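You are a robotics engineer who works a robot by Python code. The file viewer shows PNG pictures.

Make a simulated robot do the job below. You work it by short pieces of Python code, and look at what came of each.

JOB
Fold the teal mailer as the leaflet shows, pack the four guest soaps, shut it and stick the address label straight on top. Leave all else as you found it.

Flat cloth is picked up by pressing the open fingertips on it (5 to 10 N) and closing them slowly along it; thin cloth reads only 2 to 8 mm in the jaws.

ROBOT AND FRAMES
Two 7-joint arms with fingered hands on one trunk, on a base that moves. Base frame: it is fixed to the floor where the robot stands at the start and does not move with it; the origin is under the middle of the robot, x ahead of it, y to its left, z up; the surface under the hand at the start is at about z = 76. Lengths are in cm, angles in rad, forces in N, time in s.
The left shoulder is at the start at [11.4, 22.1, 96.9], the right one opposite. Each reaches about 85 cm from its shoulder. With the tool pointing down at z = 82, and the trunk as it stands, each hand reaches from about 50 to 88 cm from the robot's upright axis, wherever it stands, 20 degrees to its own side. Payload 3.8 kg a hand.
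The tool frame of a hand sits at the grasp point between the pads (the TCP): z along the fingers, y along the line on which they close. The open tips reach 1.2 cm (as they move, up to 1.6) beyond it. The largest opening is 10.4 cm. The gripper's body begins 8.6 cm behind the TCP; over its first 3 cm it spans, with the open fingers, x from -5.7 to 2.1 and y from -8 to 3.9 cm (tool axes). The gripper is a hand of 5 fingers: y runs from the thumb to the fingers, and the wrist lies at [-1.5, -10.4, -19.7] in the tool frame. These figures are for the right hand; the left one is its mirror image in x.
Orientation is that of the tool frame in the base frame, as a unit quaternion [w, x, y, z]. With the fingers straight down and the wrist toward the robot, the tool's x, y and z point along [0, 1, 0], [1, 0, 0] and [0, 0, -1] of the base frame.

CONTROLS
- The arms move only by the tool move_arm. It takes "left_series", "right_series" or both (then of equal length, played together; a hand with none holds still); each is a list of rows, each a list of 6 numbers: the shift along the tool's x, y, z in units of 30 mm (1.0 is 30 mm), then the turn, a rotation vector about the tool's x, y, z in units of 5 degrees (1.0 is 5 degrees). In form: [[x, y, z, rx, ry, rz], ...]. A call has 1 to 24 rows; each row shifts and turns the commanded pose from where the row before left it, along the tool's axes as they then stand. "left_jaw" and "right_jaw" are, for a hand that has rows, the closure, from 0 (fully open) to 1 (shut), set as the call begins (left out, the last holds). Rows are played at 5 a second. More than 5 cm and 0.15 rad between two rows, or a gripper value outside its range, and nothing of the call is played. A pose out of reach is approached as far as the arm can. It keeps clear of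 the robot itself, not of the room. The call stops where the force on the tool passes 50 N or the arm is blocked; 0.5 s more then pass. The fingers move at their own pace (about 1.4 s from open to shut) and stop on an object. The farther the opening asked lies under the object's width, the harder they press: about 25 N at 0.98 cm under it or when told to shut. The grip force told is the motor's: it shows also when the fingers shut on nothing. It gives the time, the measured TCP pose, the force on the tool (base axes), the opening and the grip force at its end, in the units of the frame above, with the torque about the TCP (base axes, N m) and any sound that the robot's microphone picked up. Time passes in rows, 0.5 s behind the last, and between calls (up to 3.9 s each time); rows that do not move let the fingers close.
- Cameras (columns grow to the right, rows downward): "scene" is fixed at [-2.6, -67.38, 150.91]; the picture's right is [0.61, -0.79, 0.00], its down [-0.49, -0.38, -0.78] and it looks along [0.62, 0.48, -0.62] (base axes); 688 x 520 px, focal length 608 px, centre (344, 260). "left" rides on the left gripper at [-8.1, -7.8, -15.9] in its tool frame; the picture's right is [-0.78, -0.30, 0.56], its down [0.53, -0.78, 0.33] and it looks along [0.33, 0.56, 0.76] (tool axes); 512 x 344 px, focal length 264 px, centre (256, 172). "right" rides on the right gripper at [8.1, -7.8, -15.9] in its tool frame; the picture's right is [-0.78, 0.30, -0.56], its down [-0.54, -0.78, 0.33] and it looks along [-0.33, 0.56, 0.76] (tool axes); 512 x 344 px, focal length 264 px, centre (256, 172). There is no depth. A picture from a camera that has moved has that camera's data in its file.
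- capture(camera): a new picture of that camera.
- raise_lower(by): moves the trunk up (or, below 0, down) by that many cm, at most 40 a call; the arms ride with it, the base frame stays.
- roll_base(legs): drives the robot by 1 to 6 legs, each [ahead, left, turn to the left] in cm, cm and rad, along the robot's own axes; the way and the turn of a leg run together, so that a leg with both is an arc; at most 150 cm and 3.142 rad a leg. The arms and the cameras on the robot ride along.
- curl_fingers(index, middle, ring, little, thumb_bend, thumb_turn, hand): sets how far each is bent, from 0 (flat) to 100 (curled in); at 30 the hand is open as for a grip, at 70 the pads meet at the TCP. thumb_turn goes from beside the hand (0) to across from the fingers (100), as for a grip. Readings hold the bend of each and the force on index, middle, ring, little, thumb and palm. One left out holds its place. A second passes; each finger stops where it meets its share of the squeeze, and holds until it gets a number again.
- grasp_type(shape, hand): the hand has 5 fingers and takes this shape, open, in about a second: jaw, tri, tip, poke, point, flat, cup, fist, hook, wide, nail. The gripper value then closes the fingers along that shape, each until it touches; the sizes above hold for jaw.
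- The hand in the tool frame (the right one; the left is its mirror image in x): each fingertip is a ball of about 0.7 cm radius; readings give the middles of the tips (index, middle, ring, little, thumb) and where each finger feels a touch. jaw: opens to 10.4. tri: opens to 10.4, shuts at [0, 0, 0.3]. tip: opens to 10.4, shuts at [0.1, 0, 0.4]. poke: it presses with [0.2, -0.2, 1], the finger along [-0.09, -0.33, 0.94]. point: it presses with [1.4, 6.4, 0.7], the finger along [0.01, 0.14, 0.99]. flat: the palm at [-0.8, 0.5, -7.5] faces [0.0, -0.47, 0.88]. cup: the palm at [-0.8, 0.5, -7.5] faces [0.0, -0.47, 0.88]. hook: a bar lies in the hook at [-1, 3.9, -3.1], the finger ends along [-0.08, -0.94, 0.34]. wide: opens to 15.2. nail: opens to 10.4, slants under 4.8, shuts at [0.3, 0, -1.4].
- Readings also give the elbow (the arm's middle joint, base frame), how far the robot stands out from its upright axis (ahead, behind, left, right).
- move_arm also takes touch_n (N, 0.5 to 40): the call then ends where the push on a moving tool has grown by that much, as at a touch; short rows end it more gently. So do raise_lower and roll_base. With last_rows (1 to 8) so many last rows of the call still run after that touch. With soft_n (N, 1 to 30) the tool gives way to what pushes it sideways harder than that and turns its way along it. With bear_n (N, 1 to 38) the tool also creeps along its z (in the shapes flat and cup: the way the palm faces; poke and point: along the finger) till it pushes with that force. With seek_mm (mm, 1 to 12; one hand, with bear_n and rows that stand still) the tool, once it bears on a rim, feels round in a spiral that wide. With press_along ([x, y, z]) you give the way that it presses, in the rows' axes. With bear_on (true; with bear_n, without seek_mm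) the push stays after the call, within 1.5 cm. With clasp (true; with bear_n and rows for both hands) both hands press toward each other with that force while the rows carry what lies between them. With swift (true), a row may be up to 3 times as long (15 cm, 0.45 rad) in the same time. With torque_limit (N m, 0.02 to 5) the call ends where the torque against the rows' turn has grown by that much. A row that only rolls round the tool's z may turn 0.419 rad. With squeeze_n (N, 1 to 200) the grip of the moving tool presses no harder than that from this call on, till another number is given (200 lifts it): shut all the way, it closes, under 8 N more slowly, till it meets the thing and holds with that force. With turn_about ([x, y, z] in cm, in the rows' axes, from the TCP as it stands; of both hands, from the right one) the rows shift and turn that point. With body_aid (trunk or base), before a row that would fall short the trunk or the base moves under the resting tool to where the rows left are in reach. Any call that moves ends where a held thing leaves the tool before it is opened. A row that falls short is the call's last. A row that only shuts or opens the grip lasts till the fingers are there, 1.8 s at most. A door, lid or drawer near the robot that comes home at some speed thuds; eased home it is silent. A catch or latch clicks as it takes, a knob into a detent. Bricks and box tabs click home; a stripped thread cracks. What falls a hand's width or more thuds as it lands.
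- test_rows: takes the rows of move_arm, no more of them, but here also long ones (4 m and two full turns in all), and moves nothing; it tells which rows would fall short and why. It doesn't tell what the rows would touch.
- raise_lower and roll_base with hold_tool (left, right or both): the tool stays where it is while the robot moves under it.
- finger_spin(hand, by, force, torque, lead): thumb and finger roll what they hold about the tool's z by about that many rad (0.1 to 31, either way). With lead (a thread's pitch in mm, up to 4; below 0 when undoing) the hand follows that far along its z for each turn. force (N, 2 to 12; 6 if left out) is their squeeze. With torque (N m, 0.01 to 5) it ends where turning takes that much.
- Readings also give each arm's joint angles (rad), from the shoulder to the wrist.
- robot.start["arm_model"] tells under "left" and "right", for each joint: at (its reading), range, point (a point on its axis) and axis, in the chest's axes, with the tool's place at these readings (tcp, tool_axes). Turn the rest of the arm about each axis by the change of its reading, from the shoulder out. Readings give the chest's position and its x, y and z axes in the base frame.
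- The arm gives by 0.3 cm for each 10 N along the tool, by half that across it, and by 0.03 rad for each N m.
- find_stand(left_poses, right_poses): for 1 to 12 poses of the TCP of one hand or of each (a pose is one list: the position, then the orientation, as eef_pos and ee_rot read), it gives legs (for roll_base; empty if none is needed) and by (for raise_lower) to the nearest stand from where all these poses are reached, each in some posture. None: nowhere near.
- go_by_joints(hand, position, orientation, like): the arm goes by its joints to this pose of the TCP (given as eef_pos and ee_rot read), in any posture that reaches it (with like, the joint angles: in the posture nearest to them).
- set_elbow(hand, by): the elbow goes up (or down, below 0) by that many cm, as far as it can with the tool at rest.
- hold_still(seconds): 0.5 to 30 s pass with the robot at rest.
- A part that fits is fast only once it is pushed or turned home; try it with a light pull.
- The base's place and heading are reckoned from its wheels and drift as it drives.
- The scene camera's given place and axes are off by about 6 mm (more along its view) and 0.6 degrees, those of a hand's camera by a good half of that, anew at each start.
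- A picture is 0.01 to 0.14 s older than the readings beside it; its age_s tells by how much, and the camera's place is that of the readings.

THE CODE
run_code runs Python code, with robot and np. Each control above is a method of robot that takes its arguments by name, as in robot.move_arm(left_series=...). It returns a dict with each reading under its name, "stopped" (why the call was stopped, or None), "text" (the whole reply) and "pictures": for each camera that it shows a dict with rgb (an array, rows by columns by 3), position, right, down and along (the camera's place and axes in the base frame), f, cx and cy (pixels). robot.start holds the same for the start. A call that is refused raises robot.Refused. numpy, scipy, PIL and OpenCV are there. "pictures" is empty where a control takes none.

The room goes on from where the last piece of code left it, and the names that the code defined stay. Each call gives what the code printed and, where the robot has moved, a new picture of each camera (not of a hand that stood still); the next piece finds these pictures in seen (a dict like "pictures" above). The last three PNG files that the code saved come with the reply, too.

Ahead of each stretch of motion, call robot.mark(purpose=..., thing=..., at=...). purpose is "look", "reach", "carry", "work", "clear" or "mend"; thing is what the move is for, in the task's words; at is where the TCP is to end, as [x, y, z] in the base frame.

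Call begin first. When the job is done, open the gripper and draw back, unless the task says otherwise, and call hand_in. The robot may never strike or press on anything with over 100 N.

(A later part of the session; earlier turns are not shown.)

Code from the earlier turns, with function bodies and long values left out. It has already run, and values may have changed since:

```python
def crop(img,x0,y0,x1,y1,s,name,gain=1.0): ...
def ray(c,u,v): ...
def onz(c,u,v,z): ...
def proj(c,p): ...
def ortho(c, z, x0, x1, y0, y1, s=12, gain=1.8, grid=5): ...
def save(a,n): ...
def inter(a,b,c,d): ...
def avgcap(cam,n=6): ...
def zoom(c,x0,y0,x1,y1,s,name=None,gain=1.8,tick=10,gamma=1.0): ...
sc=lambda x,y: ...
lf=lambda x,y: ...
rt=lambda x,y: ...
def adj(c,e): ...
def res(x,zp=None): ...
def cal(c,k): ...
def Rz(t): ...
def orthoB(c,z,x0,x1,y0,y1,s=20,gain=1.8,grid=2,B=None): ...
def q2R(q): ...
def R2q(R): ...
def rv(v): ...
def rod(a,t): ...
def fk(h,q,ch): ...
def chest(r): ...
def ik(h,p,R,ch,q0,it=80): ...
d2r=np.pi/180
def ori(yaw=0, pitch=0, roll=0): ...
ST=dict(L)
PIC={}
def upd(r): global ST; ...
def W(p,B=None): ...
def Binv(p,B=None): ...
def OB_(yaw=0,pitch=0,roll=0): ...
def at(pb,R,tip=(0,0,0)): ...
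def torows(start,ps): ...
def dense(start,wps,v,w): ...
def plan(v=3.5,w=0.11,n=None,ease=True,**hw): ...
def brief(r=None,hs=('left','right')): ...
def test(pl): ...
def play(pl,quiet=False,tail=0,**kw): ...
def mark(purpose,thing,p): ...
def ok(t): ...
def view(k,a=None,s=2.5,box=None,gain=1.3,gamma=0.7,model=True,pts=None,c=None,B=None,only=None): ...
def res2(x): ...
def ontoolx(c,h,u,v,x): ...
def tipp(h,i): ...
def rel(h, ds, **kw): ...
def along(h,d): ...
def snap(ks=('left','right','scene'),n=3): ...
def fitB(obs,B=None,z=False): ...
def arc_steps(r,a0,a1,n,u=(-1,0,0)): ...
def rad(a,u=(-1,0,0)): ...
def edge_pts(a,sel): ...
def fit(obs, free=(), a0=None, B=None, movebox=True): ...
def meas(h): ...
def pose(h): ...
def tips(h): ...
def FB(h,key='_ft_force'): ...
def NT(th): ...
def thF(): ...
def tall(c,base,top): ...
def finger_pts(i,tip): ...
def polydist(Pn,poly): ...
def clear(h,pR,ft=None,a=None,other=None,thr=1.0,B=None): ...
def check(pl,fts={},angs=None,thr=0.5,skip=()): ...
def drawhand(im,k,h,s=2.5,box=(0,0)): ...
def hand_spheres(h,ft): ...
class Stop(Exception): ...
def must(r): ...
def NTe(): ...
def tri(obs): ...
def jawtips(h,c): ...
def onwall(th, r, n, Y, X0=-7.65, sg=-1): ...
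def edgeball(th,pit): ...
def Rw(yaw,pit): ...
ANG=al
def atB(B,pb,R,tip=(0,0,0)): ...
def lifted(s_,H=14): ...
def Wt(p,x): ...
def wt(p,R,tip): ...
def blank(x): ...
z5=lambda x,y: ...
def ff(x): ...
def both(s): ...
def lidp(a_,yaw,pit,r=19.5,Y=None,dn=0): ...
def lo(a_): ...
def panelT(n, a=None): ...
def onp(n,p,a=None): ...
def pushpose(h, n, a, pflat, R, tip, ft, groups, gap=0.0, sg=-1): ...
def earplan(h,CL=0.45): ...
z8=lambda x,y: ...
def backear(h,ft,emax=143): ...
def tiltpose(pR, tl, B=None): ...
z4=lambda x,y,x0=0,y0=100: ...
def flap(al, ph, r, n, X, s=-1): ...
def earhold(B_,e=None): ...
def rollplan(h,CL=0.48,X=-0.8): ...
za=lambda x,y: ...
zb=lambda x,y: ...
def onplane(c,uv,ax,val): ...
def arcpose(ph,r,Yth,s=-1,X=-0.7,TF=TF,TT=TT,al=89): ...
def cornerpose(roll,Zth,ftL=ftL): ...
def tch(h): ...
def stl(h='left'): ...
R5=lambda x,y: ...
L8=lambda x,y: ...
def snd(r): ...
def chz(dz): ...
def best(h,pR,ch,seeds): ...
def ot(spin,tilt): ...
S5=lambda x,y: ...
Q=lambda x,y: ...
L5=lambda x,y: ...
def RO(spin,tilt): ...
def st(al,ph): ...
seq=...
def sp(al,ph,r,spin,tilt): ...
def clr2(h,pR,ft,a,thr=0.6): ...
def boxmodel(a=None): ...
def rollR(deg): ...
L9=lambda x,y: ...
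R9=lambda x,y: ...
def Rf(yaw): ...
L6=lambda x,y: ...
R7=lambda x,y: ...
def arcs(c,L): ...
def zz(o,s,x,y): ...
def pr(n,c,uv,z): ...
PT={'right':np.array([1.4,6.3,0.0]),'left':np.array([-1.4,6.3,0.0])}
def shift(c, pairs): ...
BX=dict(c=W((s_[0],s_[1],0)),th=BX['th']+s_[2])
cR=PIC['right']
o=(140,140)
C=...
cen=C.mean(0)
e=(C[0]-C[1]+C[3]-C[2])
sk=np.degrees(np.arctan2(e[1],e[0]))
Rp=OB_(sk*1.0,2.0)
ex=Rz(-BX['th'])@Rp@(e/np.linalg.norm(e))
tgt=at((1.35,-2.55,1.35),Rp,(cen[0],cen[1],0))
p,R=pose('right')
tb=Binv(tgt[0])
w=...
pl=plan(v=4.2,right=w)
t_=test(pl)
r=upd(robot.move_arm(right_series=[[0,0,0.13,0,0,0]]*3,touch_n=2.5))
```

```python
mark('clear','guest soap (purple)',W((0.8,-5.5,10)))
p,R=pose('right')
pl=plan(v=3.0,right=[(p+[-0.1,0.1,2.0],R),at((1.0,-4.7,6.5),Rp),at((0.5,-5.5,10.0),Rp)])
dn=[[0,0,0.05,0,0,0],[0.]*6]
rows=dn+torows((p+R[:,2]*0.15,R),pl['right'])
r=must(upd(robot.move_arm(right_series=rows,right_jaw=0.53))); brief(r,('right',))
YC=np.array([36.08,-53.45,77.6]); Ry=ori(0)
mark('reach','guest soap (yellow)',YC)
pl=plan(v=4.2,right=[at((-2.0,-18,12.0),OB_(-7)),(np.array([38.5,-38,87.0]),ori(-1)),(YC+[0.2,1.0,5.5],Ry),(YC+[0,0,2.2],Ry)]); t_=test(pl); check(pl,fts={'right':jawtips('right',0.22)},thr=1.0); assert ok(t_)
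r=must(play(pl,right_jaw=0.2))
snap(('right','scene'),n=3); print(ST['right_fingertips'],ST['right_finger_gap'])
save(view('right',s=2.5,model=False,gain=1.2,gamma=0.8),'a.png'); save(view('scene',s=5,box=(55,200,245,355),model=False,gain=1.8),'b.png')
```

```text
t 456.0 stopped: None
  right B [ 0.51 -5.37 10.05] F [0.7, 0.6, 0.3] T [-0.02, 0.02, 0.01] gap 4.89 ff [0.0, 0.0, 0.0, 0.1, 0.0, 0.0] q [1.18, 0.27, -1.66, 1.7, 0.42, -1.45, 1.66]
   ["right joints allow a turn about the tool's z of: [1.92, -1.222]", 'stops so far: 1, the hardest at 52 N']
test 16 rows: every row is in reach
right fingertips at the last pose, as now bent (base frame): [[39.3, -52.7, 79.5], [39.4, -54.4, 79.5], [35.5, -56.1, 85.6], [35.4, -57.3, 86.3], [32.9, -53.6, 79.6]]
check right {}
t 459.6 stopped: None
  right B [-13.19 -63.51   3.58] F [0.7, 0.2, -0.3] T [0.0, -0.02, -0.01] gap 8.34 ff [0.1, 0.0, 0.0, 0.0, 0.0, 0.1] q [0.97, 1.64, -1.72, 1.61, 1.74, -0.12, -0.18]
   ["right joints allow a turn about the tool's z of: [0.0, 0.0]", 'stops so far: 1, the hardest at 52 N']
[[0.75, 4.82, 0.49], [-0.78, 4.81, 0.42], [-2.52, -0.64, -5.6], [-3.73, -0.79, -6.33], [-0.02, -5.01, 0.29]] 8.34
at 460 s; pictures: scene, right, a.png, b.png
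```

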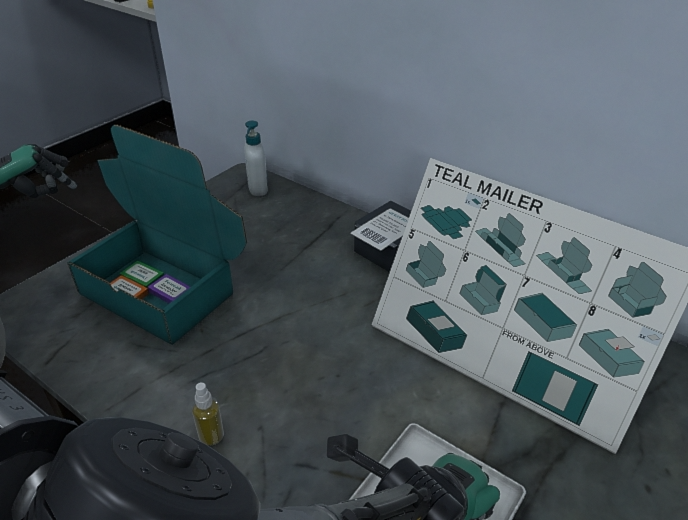

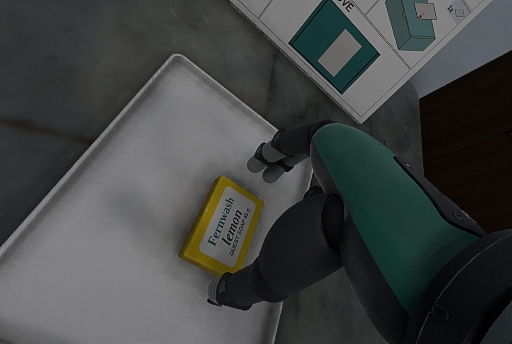

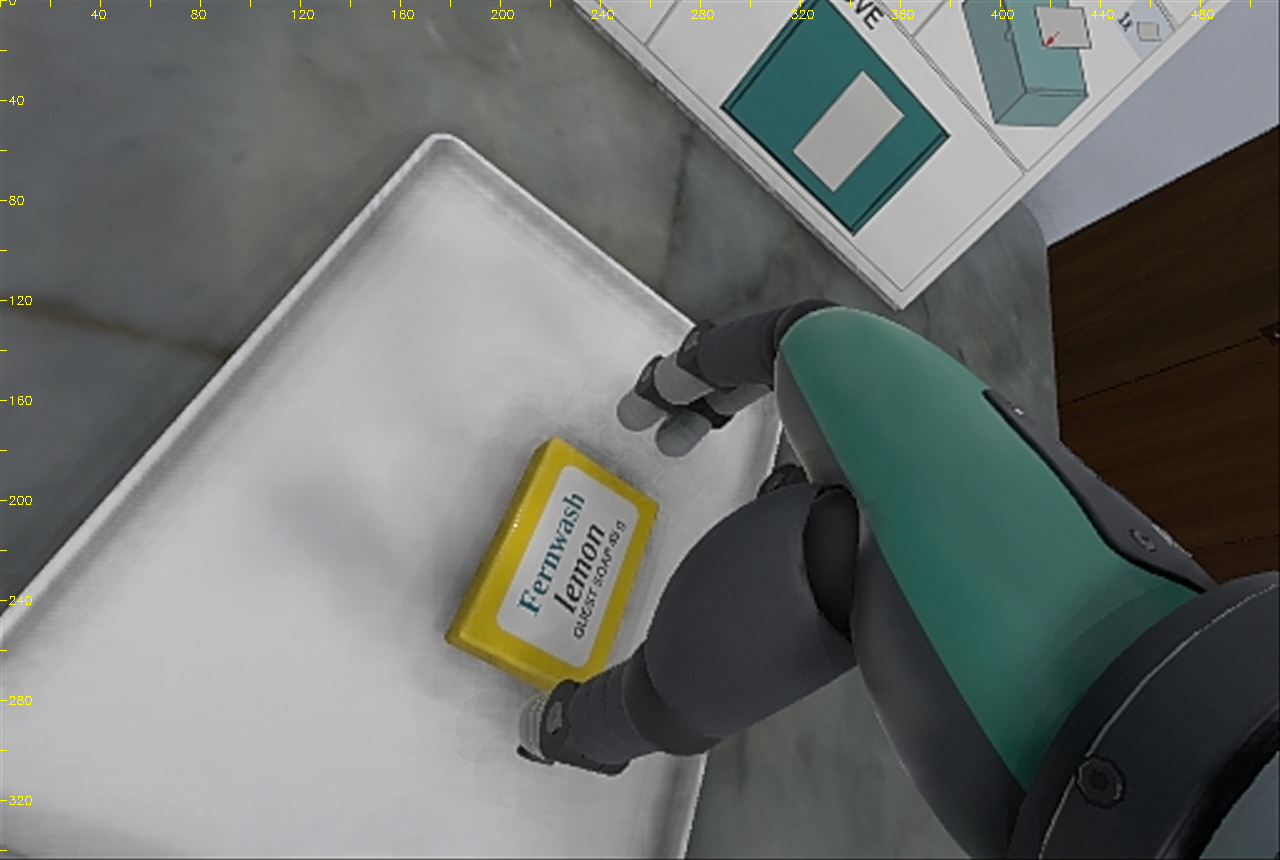

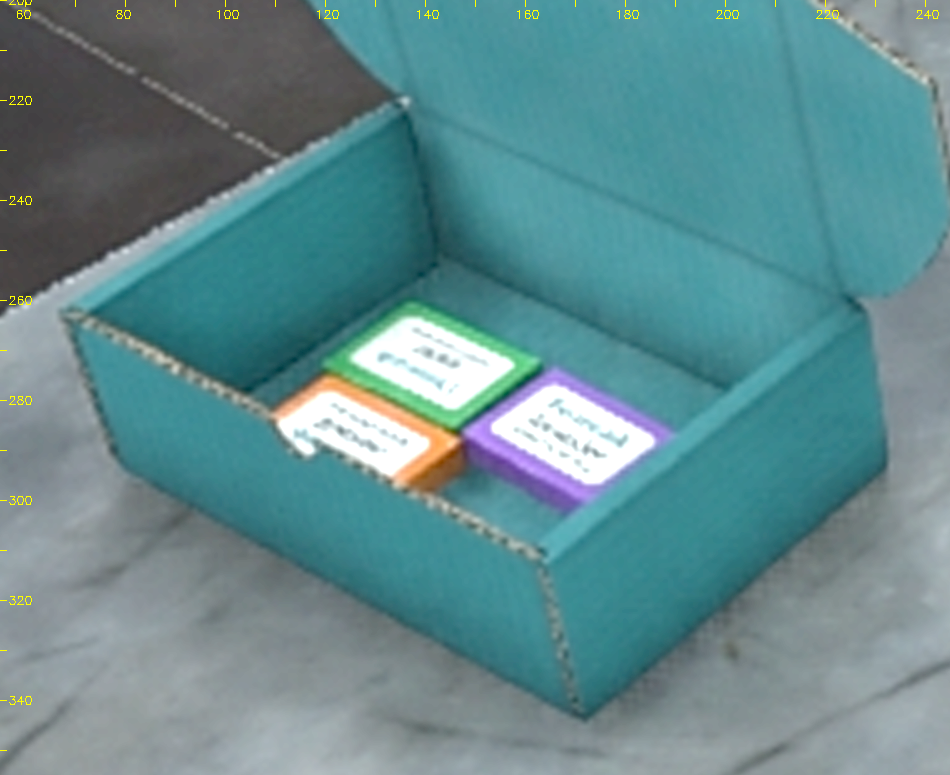

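```python
cR=PIC['right']; cLeaf=cR; p,R=meas('right')
C=np.array([R.T@(onz(cR,*Q(*u),77.95)-p) for u in [(555,436),(658,506),(459,632)]]); print(np.round(C,2))
o=(55,200); print('purple',[np.round(Binv(onz(PIC['scene'],*zz(o,5,*u),77.95)),2).tolist() for u in [(462,432),(585,495),(555,367)]],'orange',[np.round(Binv(onz(PIC['scene'],*zz(o,5,*u),77.95)),2).tolist() for u in [(462,437),(405,480),(328,375)]])
cx=(C[0,0]+C[1,0])/2; cy=(C[0,1]+C[2,1])/2; print(cx,cy)
assert abs(cx)<0.8 and abs(cy)<0.5
dz=(p[2]-77.62)/3
r=upd(robot.move_arm(right_series=[[cx/3,cy/3,dz*0.45,0,0,0],[0,0,dz*0.37,0,0,0],[0,0,dz*0.18,0,0,0]],touch_n=5)); brief(r,('right',)); print(meas('right')[0])
if not r['stopped']:
    r=upd(robot.move_arm(right_series=[[0.]*6]*2,right_jaw=0.45,squeeze_n=10)); brief(r,('right',)); print(ST['right_fingertips'])
p,R=pose('right'); Rp=OB_(90)
print(clear('right',at((-3.45,-4.6,1.35),Rp),thr=1.8))
```

```text
[[ 2.41  3.3   1.92]
 [-2.06  3.19  1.91]
 [ 2.52 -3.56  1.91]]
purple [[-0.71, 0.96, 1.67], [-0.76, -5.31, 1.67], [3.81, 0.83, 1.67]] orange [[-0.91, 0.75, 1.67], [-3.68, 0.69, 1.67], [-1.13, 7.6, 1.67]]
0.17301195810334002 -0.12919689955143787
t 460.9 stopped: None
  right B [-13.25 -63.29   1.35] F [0.1, 0.1, 1.2] T [-0.03, -0.05, 0.01] gap 8.33 ff [0.0, 0.9, 0.1, 0.0, 0.0, 0.0] q [0.94, 1.58, -1.74, 1.57, 1.8, -0.07, -0.24]
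   ['right_touch: [-, [-1.19, 4.88, 1.15], -, -, -]', "right joints allow a turn about the tool's z of: [0.0, 0.0]", 'stops so far: 1, the hardest at 52 N']
[ 36.08 -53.34  77.63]
t 462.4 stopped: None
  right B [-13.27 -63.33   1.35] F [0.3, 0.1, 0.5] T [0.0, 0.05, 0.02] gap 6.57 ff [5.2, 4.3, 0.0, 0.0, 9.3, 0.0] q [0.94, 1.58, -1.74, 1.56, 1.8, -0.07, -0.23]
   ['left_mean force: [0.17, -0.01, 0.05]', 'right_mean force: [-0.17, -0.29, 0.37]', 'right_touch: [[0.87, 3.31, 0.37], [-0.78, 3.33, 0.48], -, -, [-0.02, -3.71, 0.26]]', "right joints allow a turn about the tool's z of: [0.0, 0.0]", 'stops so far: 1, the hardest at 52 N']
[[0.87, 3.81, 0.38], [-0.81, 3.86, 0.39], [-2.51, -0.59, -6.25], [-3.6, -0.63, -6.66], [-0.06, -4.22, 0.28]]
{'f1t-table': 0.3, 'f0t-table': 0.3, 'tht-table': 0.3, 'th-iR': 0.8, 'th-eFR': 1.2, 'tht-iR': 1.2, 'th-oR': 1.5, 'tht-eFR': 1.6, 'thb-iR': 1.6}
at 462 s; pictures: scene, right
```

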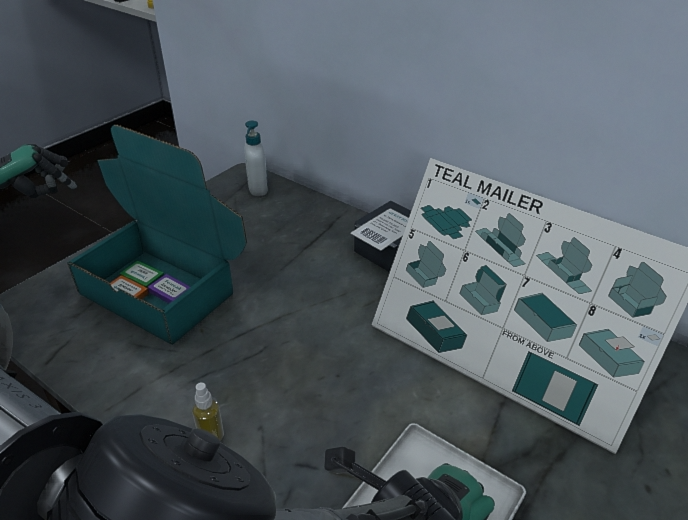

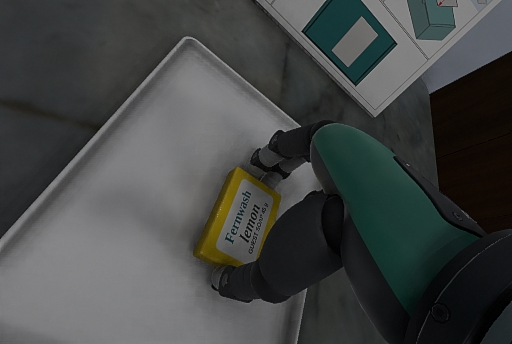

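```python
tb=np.array([-3.35,-4.5,1.3])
w=[(p+[0.2,0.5,3.0],R),(np.array([40.5,-36,88.0]),ori(30)),at((-2.8,-16,12.0),OB_(72)),at(tb+[0,-0.6,9.2],Rp),at(tb+[0,0,4.8],Rp),at(tb+[0,0,0.9],Rp)]
pl=plan(v=4.2,right=w); t_=test(pl); check(pl,thr=1.2); assert ok(t_)
mark('carry','guest soap (yellow)',W(tb))
r=must(play(pl))
r=upd(robot.move_arm(right_series=[[0,0,0.13,0,0,0]]*3,touch_n=2.5)); brief(r,('right',))
snap(('right','scene'),n=2)
save(view('right',s=2.5,gain=1.3),'a.png')
```

```text
test 19 rows: every row is in reach
right fingertips at the last pose, as now bent (base frame): [[40.4, 9.7, 77.8], [42.1, 9.9, 77.8], [44.1, 5.5, 84.5], [45.2, 5.6, 85.0], [41.9, 1.8, 78.0]]
check right {'th-iR': (0.9, 17), 'f1t-table': (1.1, 18), 'f0t-table': (1.1, 18), 'tht-table': (1.2, 18)}
t 466.7 stopped: None
  right B [-3.25 -4.57  2.12] F [-0.8, 0.3, 0.2] T [-0.02, -0.01, 0.02] gap 6.6 ff [4.9, 4.2, 0.0, 0.1, 9.2, 0.0] q [1.07, 0.37, -1.58, 1.36, 1.58, -0.77, -0.85]
   ['right_touch: [[0.84, 3.27, 0.39], [-0.83, 3.31, 0.41], -, -, [-0.12, -3.7, 0.32]]', "right joints allow a turn about the tool's z of: [2.793, -1.222]", 'stops so far: 1, the hardest at 52 N']
t 467.9 stopped: stopped in row 3 (right hand): the force on the tool changed by as much as was asked; the commanded pose now lies on the row's line, as far along as the tool got
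  right B [-3.28 -4.59  1.41] F [0.5, 0.4, 0.7] T [0.06, 0.01, 0.0] gap 6.4 ff [5.4, 5.8, 0.0, 0.0, 9.8, 0.0] q [1.05, 0.37, -1.58, 1.35, 1.58, -0.76, -0.87]
   ['right_touch: [[0.82, 3.33, 0.42], [-0.8, 3.38, 0.38], -, -, [-0.03, -3.73, 0.36]]', "right joints allow a turn about the tool's z of: [2.793, -1.222]", 'stops so far: 1, the hardest at 52 N', "stopped in row 3 (right hand): the force on the tool changed by as much as was asked; the commanded pose now lies on the row's line, as far along as the tool got"]
at 468 s; pictures: scene, right, a.png
```

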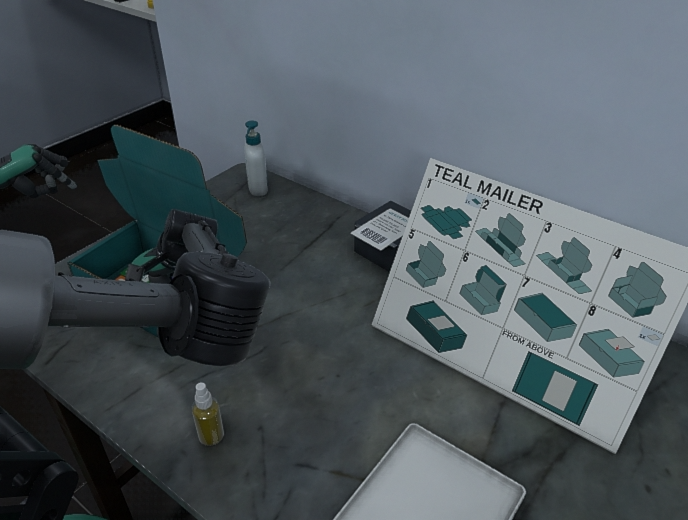

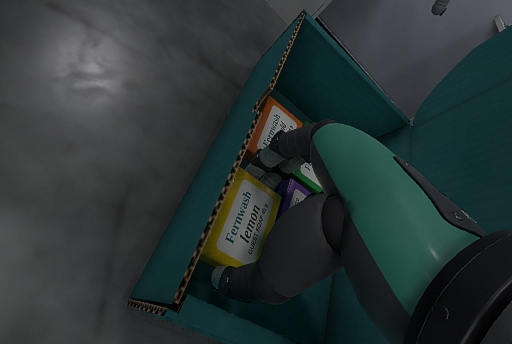

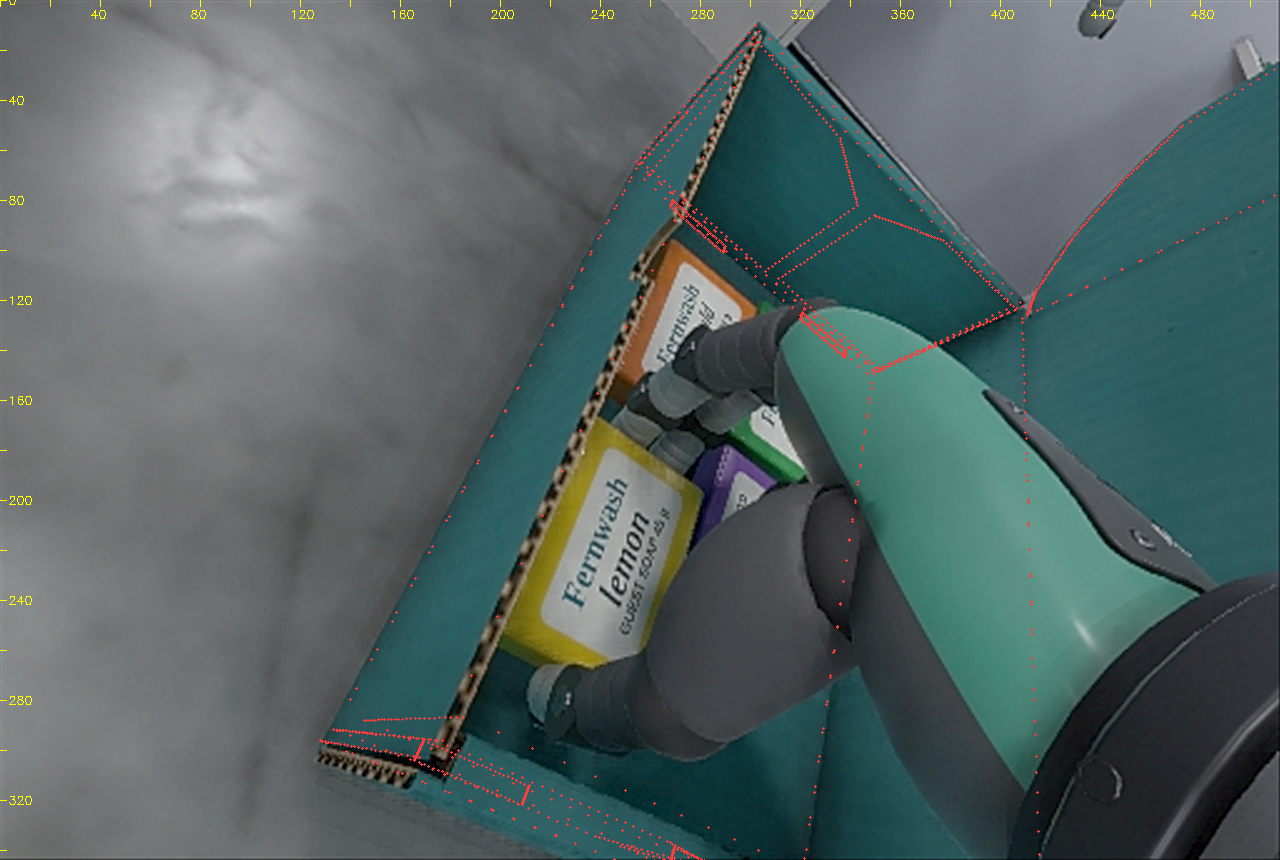

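```python
mark('clear','guest soap (yellow)',W((-3.2,-5.0,10)))
p,R=pose('right')
pl=plan(v=3.0,right=[(p+[0,0.05,2.0],R),at((-3.3,-4.3,6.5),Rp),at((-3.2,-5.2,10.3),OB_(88,2))])
rows=[[0.]*6]*2+torows(pose('right'),pl['right'])
r=must(upd(robot.move_arm(right_series=rows,right_jaw=0.31))); brief(r,('right',))
gR=at((8.0,-21.5,17.5),OB_(30,50),PT['right'])
pl=plan(v=3.5,right=[at((-3.0,-16,13.0),OB_(66,22)),at((0.8,-23.0,13.2),OB_(42,42)),gR]); t_=test(pl); check(pl,thr=1.8); assert ok(t_)
mark('reach','lid wings',gR[0])
r=must(play(pl,right_jaw=0.6))
for h in ('right','left'):
    r=upd(robot.grasp_type(shape='point',hand=h)); print(h,ST[h+'_fingertips'],ST[h+'_bend'],np.round(tips(h)[0],2))
snap(n=4)
save(view('right',s=2.2),'a.png'); save(view('left',s=2.2),'b.png'); save(view('scene',s=3,box=(0,100,340,400)),'c.png')
```

```text
t 470.4 stopped: None
  right B [-3.03 -5.21 10.39] F [0.8, -0.1, 0.1] T [0.0, 0.02, -0.01] gap 7.22 ff [0.0, 0.1, 0.0, 0.0, 0.0, 0.0] q [1.18, 0.49, -1.53, 1.58, 1.59, -0.84, -0.69]
   ["right joints allow a turn about the tool's z of: [2.443, -2.443]", 'stops so far: 1, the hardest at 52 N']
test 13 rows: every row is in reach
right fingertips at the last pose, as now bent (base frame): [[53.5, -10.9, 91.9], [54.4, -12.3, 91.9], [49.0, -18.1, 92.0], [49.2, -19.3, 92.3], [49.3, -14.9, 85.3]]
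check right {}
t 473.6 stopped: None
  right B [  5.09 -24.68  12.64] F [-0.5, 0.5, -0.6] T [0.0, 0.0, 0.0] gap 4.17 ff [0.0, 0.1, 0.1, 0.0, 0.0, 0.1] q [-0.01, 0.61, -0.35, 1.75, 2.36, -0.22, -1.83]
   ["right joints allow a turn about the tool's z of: [1.745, -5.061]", 'stops so far: 1, the hardest at 52 N']
right [[1.41, 6.74, -0.23], [-0.98, -0.82, -5.21], [-2.49, -0.96, -6.06], [-3.8, -1.09, -6.05], [1.85, 3.31, -2.69]] [26.0, 96.0, 98.0, 96.0, 100.0, 61.0] [  7.98 -21.36  17.94]
left [[-1.37, 6.41, -0.1], [1.01, -0.74, -5.5], [2.5, -0.94, -6.03], [3.74, -1.12, -6.28], [-1.97, 3.18, -2.69]] [27.0, 98.0, 98.0, 97.0, 100.0, 61.0] [ 7.72 21.58 17.71]
at 477 s; pictures: scene, right, a.png, b.png, c.png
```

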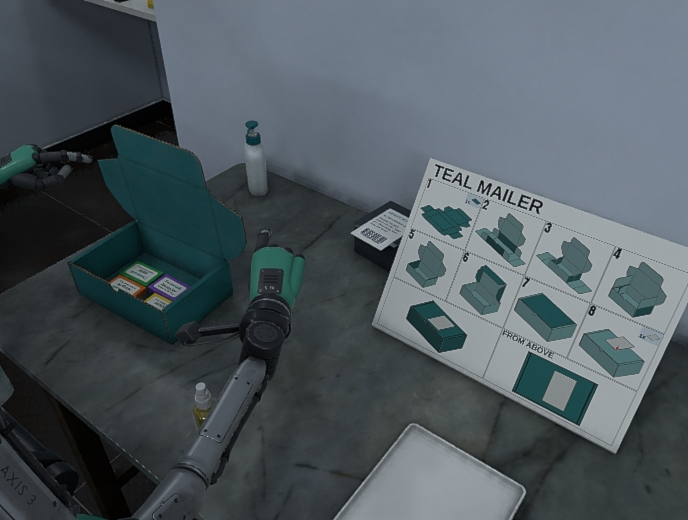

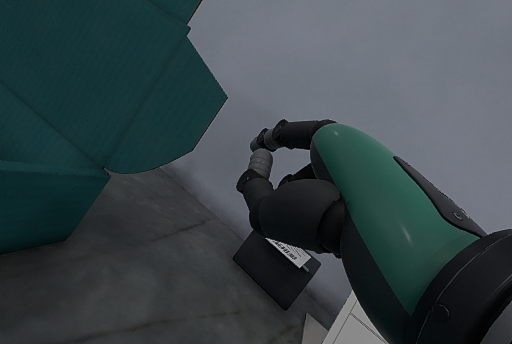

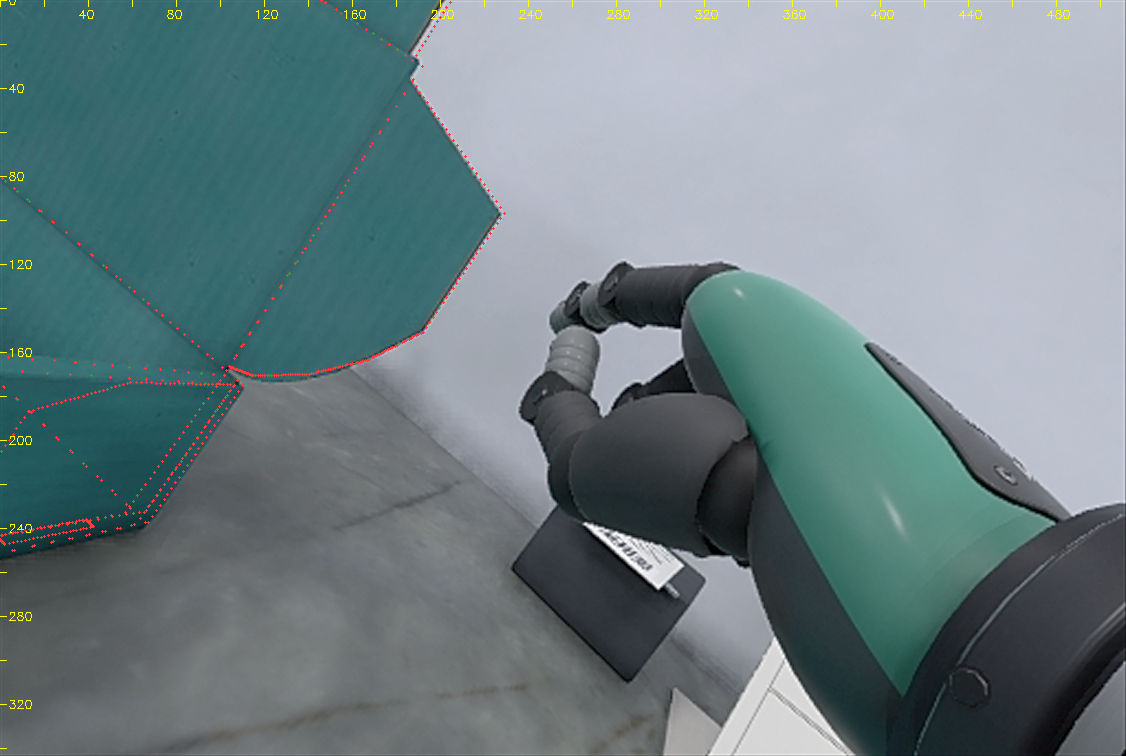

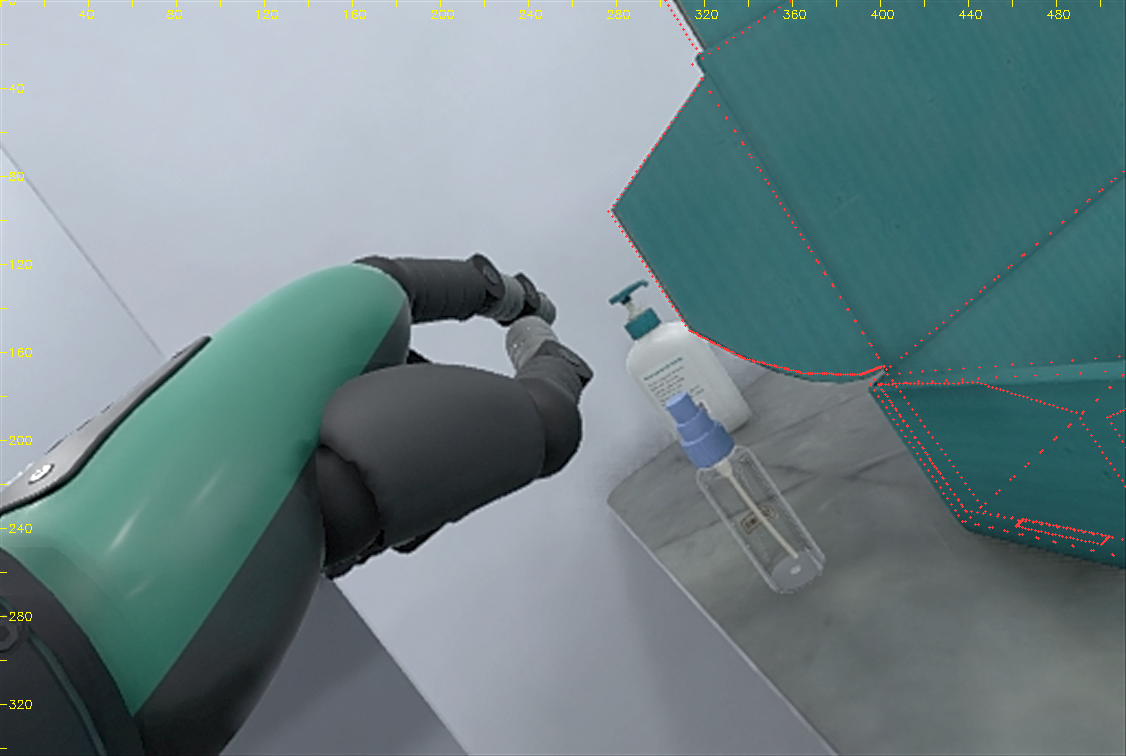

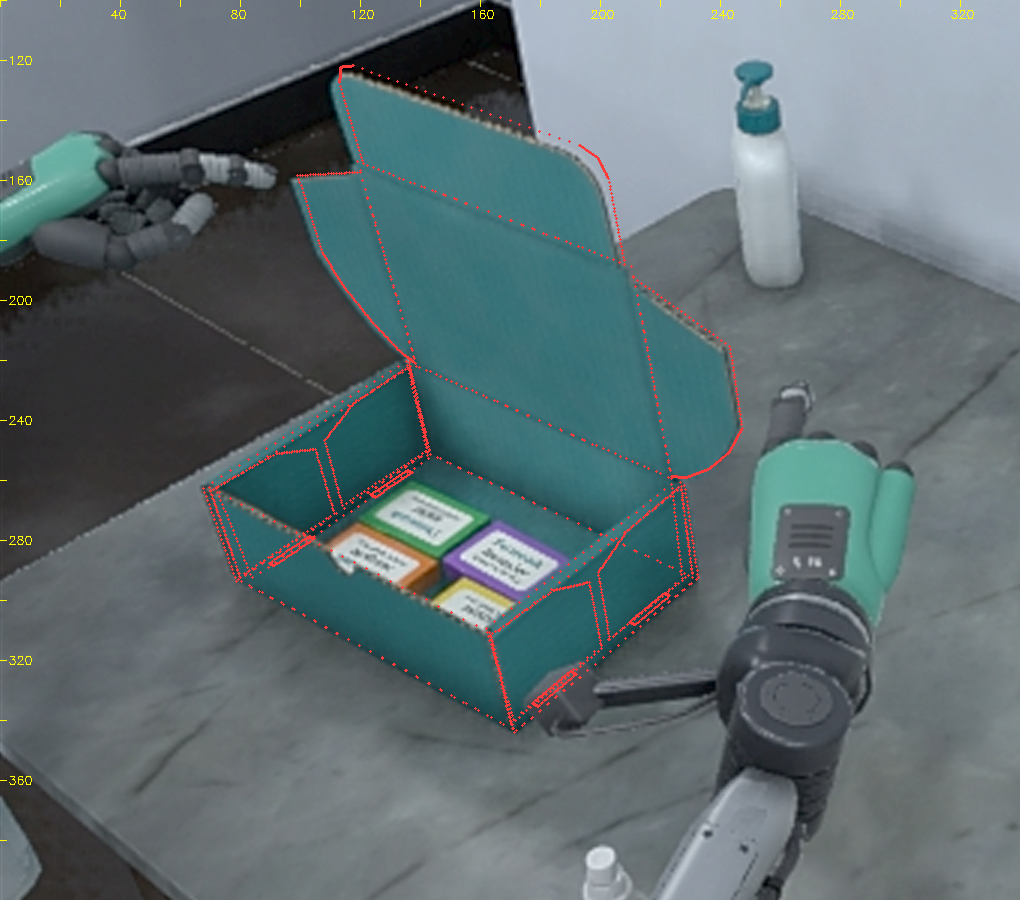

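```python
a_=lambda x,y:(x/2.2,y/2.2); s3=lambda x,y:(x/3,100+y/3)
cR,cL,cS=PIC['right'],PIC['left'],PIC['scene']
for n,o_ in (('wR top',[(cR,a_(500,213)),(cS,s3(725,351))]),('wL top',[(cL,a_(612,208)),(cS,s3(292,181))]),('crease R',[(cR,a_(410,78)),(cS,s3(627,282))]),('crease L',[(cL,a_(703,76)),(cS,s3(356,176))])):
    print(n,np.round(Binv(tri(o_)),2))
obs=[('right','wR',5,a_(500,213)),('right','wR',4,a_(422,331)),('right','wR',6,a_(410,78)),('right','lid',1,a_(419,61)),('right','lid',0,a_(226,369)),
('left','wL',5,a_(612,208)),('left','wL',4,a_(690,329)),('left','wL',6,a_(703,76)),('left','lid',2,a_(697,57)),('left','lid',3,a_(890,372)),
('scene','wR',5,s3(725,351)),('scene','wL',5,s3(292,181)),('scene','wL',6,s3(356,176)),('scene','wR',6,s3(627,282)),('scene','F',1,s3(489,632)),('scene','F',2,s3(206,490))]
b,a=fit(obs,('lid','wL','wR'))
save(view('right',s=6,box=(170,20,320,190),model=False),'a.png'); save(view('left',s=6,box=(190,20,340,190),model=False),'b.png')
```

```text
wR top [  6.95 -17.22  19.32]
wL top [ 6.84 17.2  19.33]
crease R [  6.74 -10.91  21.61]
crease L [ 6.92 10.85 21.57]
box [44.35 10.74 76.28] 0.083 {'lid': np.float64(4.2), 'wL': np.float64(-0.2), 'wR': np.float64(0.7)} res [ 0.6 -1.2 -0.6 -0.  -0.5 -0.3 -0.2  0.4 -0.4  0.4 -0.4 -0.2  0.7  0.   1.4 -0.9 -0.3  0.6 -0.6 -1.2  0.4 -0.9  0.1 -1.  -0.5 -0.5  1.  -0.9  0.2
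  0.3  0.4 -0.3]
at 477 s; pictures: a.png, b.png
```

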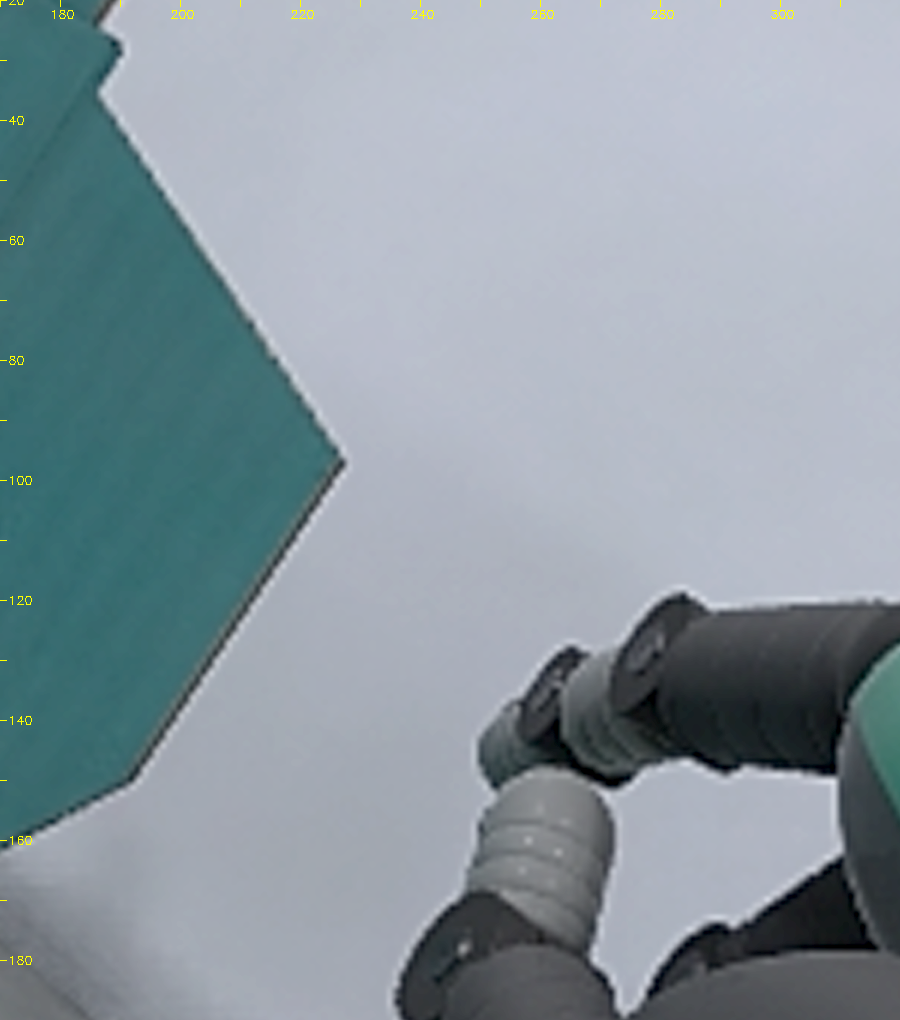

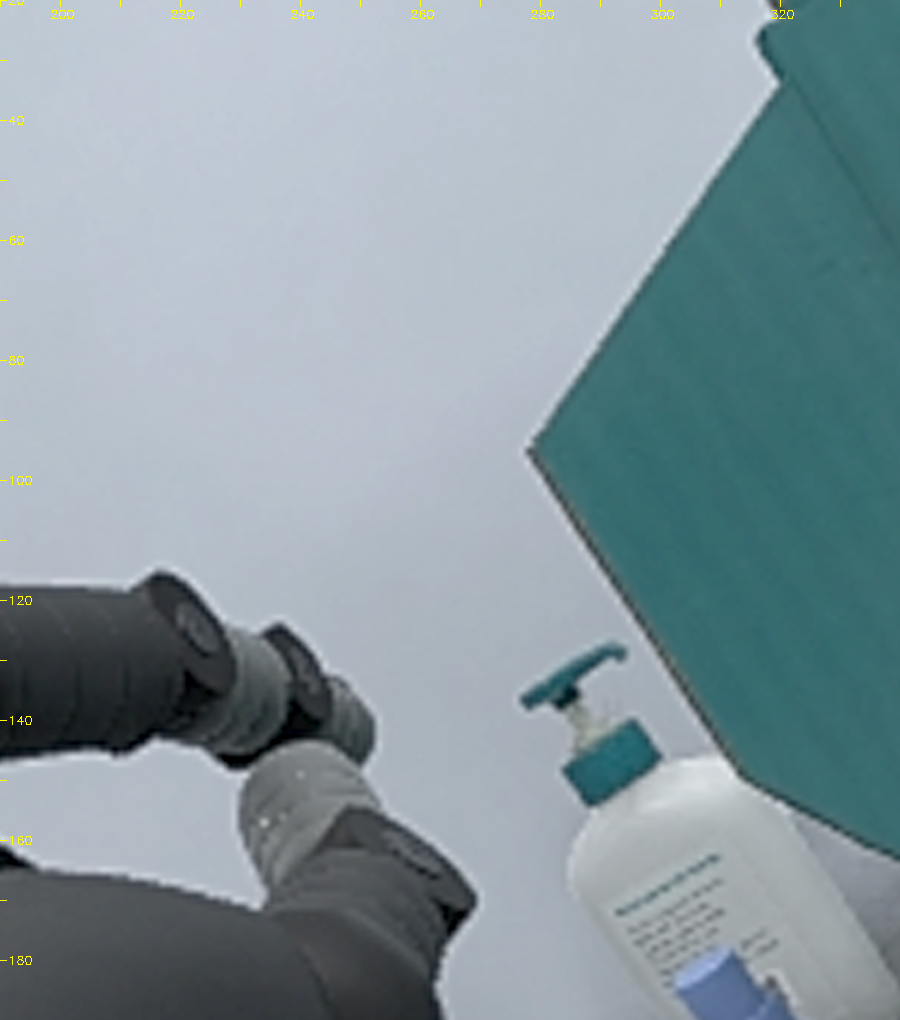

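```python
BX=b; ANG.update(lid=4.2,wL=0,wR=0,tuck=0)
FT={h:np.array(ST[h+'_fingertips'],float) for h in ('left','right')}
SG={'left':1,'right':-1}
def fpoly(h):
    ft=FT[h][0].copy(); sx=1 if h=='right' else -1; ft[0]*=sx
    P=np.array([p for p,r_ in finger_pts(0,ft)]); P[:,0]*=sx; return P
print(np.round(fpoly('right'),2))
HG=np.array([7.79,0,7.35])
def lidax(phi):
    f=phi*d2r; return np.array([-np.sin(f),0,np.cos(f)]),np.array([-np.cos(f),0,-np.sin(f)])
def wingfr(h,phi,al):
    s_,n_=lidax(phi); Yv=np.array([0,SG[h],0.]); a=al*d2r
    return HG+10.8*Yv,s_,np.cos(a)*Yv+np.sin(a)*n_,np.sin(a)*Yv-np.cos(a)*n_
def Rh(h,pitch,yaw=30): return ori(-SG[h]*yaw,pitch)
def edgetip(h,phi,al,pitch,sc=11.2,gap=0):
    O_,s_,w_,no=wingfr(h,phi,al); R=Rh(h,pitch); P=fpoly(h); Pf=0.6*P[4]+0.4*P[3]
    u=R@(P[6]-P[2]); m=np.cross(s_,u); m/=np.linalg.norm(m); m*=np.sign(m[1])*SG[h]
    return O_+sc*s_+6.4*w_+0.09*no+(0.8+gap)*m+R@(P[6]-Pf)
def wcoord(h,T,phi,al):
    O_,s_,w_,no=wingfr(h,phi,al); return np.array([(T-O_)@w_,(T-O_)@s_,(T-O_)@no])
for al in (0,20,40,50,55,60,65): print(al,np.round(edgetip('right',10,al,52),2),np.round(wcoord('right',edgetip('right',10,al,52),10,al),2))
```

```text
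[[ 1.24  3.34 -6.39]
 [ 1.27  4.26 -5.22]
 [ 1.31  5.17 -4.05]
 [ 1.34  5.58 -3.02]
 [ 1.37  5.98 -2.  ]
 [ 1.39  6.13 -1.01]
 [ 1.42  6.29 -0.02]]
0 [  8.23 -16.72  17.38] [5.92 9.8  2.17]
20 [  6.07 -16.36  16.99] [5.24 9.8  1.88]
40 [  4.16 -15.28  16.66] [4.69 9.8  1.38]
50 [  3.37 -14.5   16.52] [4.5  9.8  1.06]
55 [  3.03 -14.06  16.46] [4.42 9.8  0.89]
60 [  2.73 -13.6   16.41] [4.36 9.8  0.72]
65 [  2.47 -13.11  16.36] [4.31 9.8  0.54]
at 477 s; pictures: none, as the robot has not moved
```

```python
p,R=meas('right'); c=PIC['right']
for nm,uv,xx in (('PIP',(276.5,128),2.15),('DIP',(262,136),2.1),('tip',(254.5,144.5),1.42)):
    o_=R.T@(c['position']-p); d_=R.T@ray(c,*uv); print(nm,np.round(o_+d_*(xx-o_[0])/d_[0],2))
def facetip(h,phi,al,d=4.4,s=9.8,gap=0):
    O_,s_,w_,no=wingfr(h,phi,al); return O_+s*s_+d*w_+(0.79+gap)*no
def hp(h,T,pitch,yaw=30): return at(T,OB_(-SG[h]*yaw,pitch),FT[h][0])
def angs(phi,al,tk=0): a=dict(ANG); a.update(lid=phi+1,wL=al,wR=al,tuck=tk); return a
A1=[(3.2,0),(7,1),(11,2.3),(15,3.6)]
B1=[(15,3.6),(14,12),(13,22),(11.5,34),(10,46),(10,58)]
B2=[(10,68),(10,78),(10,88),(11,98)]
C1=[(18,98),(26,98),(34,98),(42,98),(50,98),(56,98)]
def pit(phi): return np.interp(phi,[11,56],[52,32])
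seq={h:[hp(h,edgetip(h,f,a),52) for f,a in A1+B1[1:]]+[hp(h,facetip(h,f,a),52) for f,a in B2]+[hp(h,facetip(h,f,a),pit(f)) for f,a in C1] for h in SG}
AA=[angs(f,a) for f,a in A1+B1[1:]+B2+C1]
check(seq,FT,AA,thr=1.5); test(seq)
print(np.round([Binv(p_+R_@FT['right'][0]) for p_,R_ in seq['right']],2))
```

```text
PIP [ 2.15  4.83 -4.36]
DIP [ 2.1   5.36 -2.33]
tip [1.42 6.48 0.25]
Traceback (most recent call last):
  File "code225", line 13, in <module>
    seq={h:[hp(h,edgetip(h,f,a),52) for f,a in A1+B1[1:]]+[hp(h,facetip(h,f,a),52) for f,a in B2]+[hp(h,facetip(h,f,a),pit(f)) for f,a in C1] for h in SG}
                 ~~~~~~~^^^^^^^
TypeError: edgetip() missing 1 required positional argument: 'pitch'
at 477 s; pictures: none, as the robot has not moved
```

```python
seq={h:[hp(h,edgetip(h,f,a,52),52) for f,a in A1+B1[1:]]+[hp(h,facetip(h,f,a),52) for f,a in B2]+[hp(h,facetip(h,f,a),pit(f)) for f,a in C1] for h in SG}
AA=[angs(f,a) for f,a in A1+B1[1:]+B2+C1]
check(seq,FT,AA,thr=1.5); test(seq)
print(np.round([Binv(p_+R_@FT['right'][0]) for p_,R_ in seq['right']],2))
print(ST['right_elbow'],ST['left_elbow'])
```

```text
check left {'f0-wL': (0.0, 8), 'f0t-wL': (0.0, 8), 'tht-wL': (1.0, 0), 'f0t-iL': (1.1, 18), 'f0t-oL': (1.2, 18), 'tht-oL': (1.2, 18), 'th-oL': (1.3, 18), 'tht-F': (1.4, 18)}
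check right {'wrist-yellowcap': (-1.5, 9), 'f0-wR': (0.0, 8), 'f0t-wR': (0.0, 8), 'tht-wR': (1.1, 0), 'f0t-iR': (1.1, 18), 'f0t-oR': (1.2, 18), 'tht-oR': (1.4, 18), 'th-oR': (1.5, 18)}
test 19 rows: every row is in reach
left fingertips at the last pose, as now bent (base frame): [[40.6, 21.4, 85.3], [33.6, 27.3, 86.1], [33.7, 28.9, 86.4], [34.1, 30.2, 86.5], [36.7, 22.6, 85.7]]
right fingertips at the last pose, as now bent (base frame): [[42.5, -0.4, 85.4], [36.5, -7.5, 86.5], [36.9, -9.0, 86.9], [37.4, -10.2, 87.2], [38.8, -2.4, 86.0]]
[[  9.53 -16.74  17.46]
 [  8.69 -16.73  17.42]
 [  7.79 -16.72  17.3 ]
 [  6.9  -16.7   17.11]
 [  6.18 -16.59  16.93]
 [  5.32 -16.28  16.75]
 [  4.42 -15.67  16.62]
 [  3.67 -14.83  16.57]
 [  2.84 -13.79  16.43]
 [  2.36 -13.18  16.34]
 [  2.01 -12.49  16.28]
 [  1.78 -11.74  16.24]
 [  1.54 -10.97  16.12]
 [  0.51 -10.97  15.29]
 [ -0.52 -10.97  14.2 ]
 [ -1.39 -10.97  12.98]
 [ -2.09 -10.97  11.64]
 [ -2.59 -10.97  10.23]
 [ -2.83 -10.97   9.13]]
[3.34, -38.14, 99.63] [4.21, 50.22, 116.18]
at 477 s; pictures: scene
```

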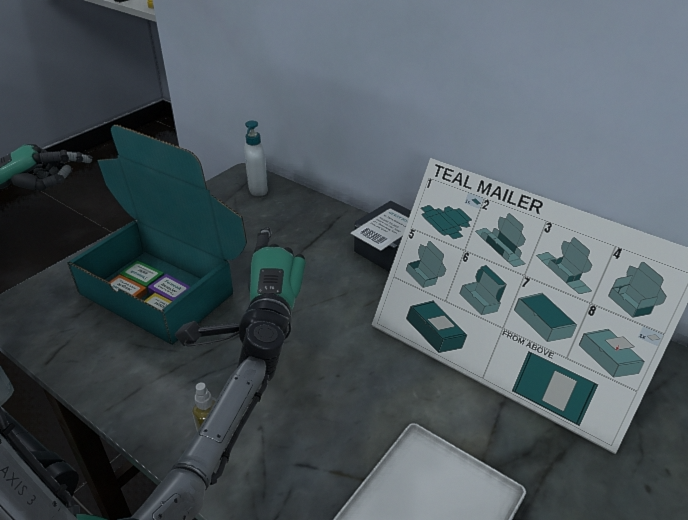

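```python
P0=41
for al in (45,50,55,60): print(al,np.round(wcoord('right',edgetip('right',10,al,P0),10,al),2))
def pit(phi): return np.interp(phi,[11,56],[P0,27])
DS=(4.6,9.4)
def mk(h,f,a,edge): return hp(h,edgetip(h,f,a,P0),P0) if edge else hp(h,facetip(h,f,a,*DS),pit(f))
B1=[(15,3.6),(14,12),(13,22),(11.5,34),(10,45),(10,55)]
B2=[(10,66),(10,77),(10,88),(11,98)]
C1=[(18,98),(26,98),(34,98),(42,98),(49,98),(55,98)]
seq={h:[mk(h,f,a,True) for f,a in A1+B1[1:]]+[mk(h,f,a,False) for f,a in B2+C1] for h in SG}
AA=[angs(f,a) for f,a in A1+B1[1:]+B2+C1]
check(seq,FT,AA,thr=2.5,skip=('f0-w','f0t-w')); test(seq)
print(np.round([Binv(p_+R_@FT['right'][0]) for p_,R_ in seq['right']],2))
```

```text
45 [4.85 9.45 1.12]
50 [4.77 9.45 0.98]
55 [4.7  9.45 0.83]
60 [4.64 9.45 0.68]
check left {'f0t-iL': (0.8, 18), 'f0t-oL': (1.1, 18), 'tht-wL': (1.3, 0), 'tht-oL': (1.3, 18), 'th-oL': (1.4, 18), 'f0t-eFL': (1.4, 18), 'tht-F': (1.5, 18), 'th-F': (1.7, 18), 'tht-eFL': (1.7, 18), 'th-eFL': (1.8, 18), 'tht-iL': (1.8, 18), 'th-iL': (2.1, 18), 'f0-oL': (2.4, 18), 'f0-iL': (2.4, 18)}
check right {'f0t-iR': (0.8, 18), 'f0t-oR': (1.1, 18), 'tht-wR': (1.4, 0), 'f0t-eFR': (1.4, 18), 'tht-oR': (1.5, 18), 'th-oR': (1.6, 18), 'tht-F': (1.7, 18), 'th-F': (1.9, 18), 'tht-eFR': (1.9, 18), 'th-eFR': (2.0, 18), 'tht-iR': (2.0, 18), 'th-iR': (2.3, 18), 'f0-oR': (2.4, 18), 'f0-iR': (2.4, 18)}
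test 19 rows: every row is in reach
left fingertips at the last pose, as now bent (base frame): [[40.8, 21.4, 85.1], [33.9, 27.3, 86.6], [34.1, 28.9, 86.9], [34.5, 30.1, 87.1], [37.0, 22.6, 85.8]]
right fingertips at the last pose, as now bent (base frame): [[42.7, -0.4, 85.2], [36.8, -7.4, 87.0], [37.2, -8.9, 87.4], [37.8, -10.0, 87.8], [39.1, -2.4, 86.1]]
[[  9.32 -16.86  17.07]
 [  8.49 -16.84  17.03]
 [  7.59 -16.82  16.91]
 [  6.71 -16.8   16.73]
 [  5.99 -16.69  16.54]
 [  5.13 -16.38  16.36]
 [  4.23 -15.78  16.23]
 [  3.55 -15.02  16.19]
 [  2.83 -14.17  16.07]
 [  2.34 -13.39  15.93]
 [  1.92 -12.6   15.86]
 [  1.66 -11.75  15.81]
 [  1.42 -10.94  15.69]
 [  0.45 -10.94  14.85]
 [ -0.52 -10.94  13.75]
 [ -1.33 -10.94  12.53]
 [ -1.97 -10.94  11.21]
 [ -2.36 -10.94  10.  ]
 [ -2.59 -10.94   8.92]]
at 477 s; pictures: scene
```

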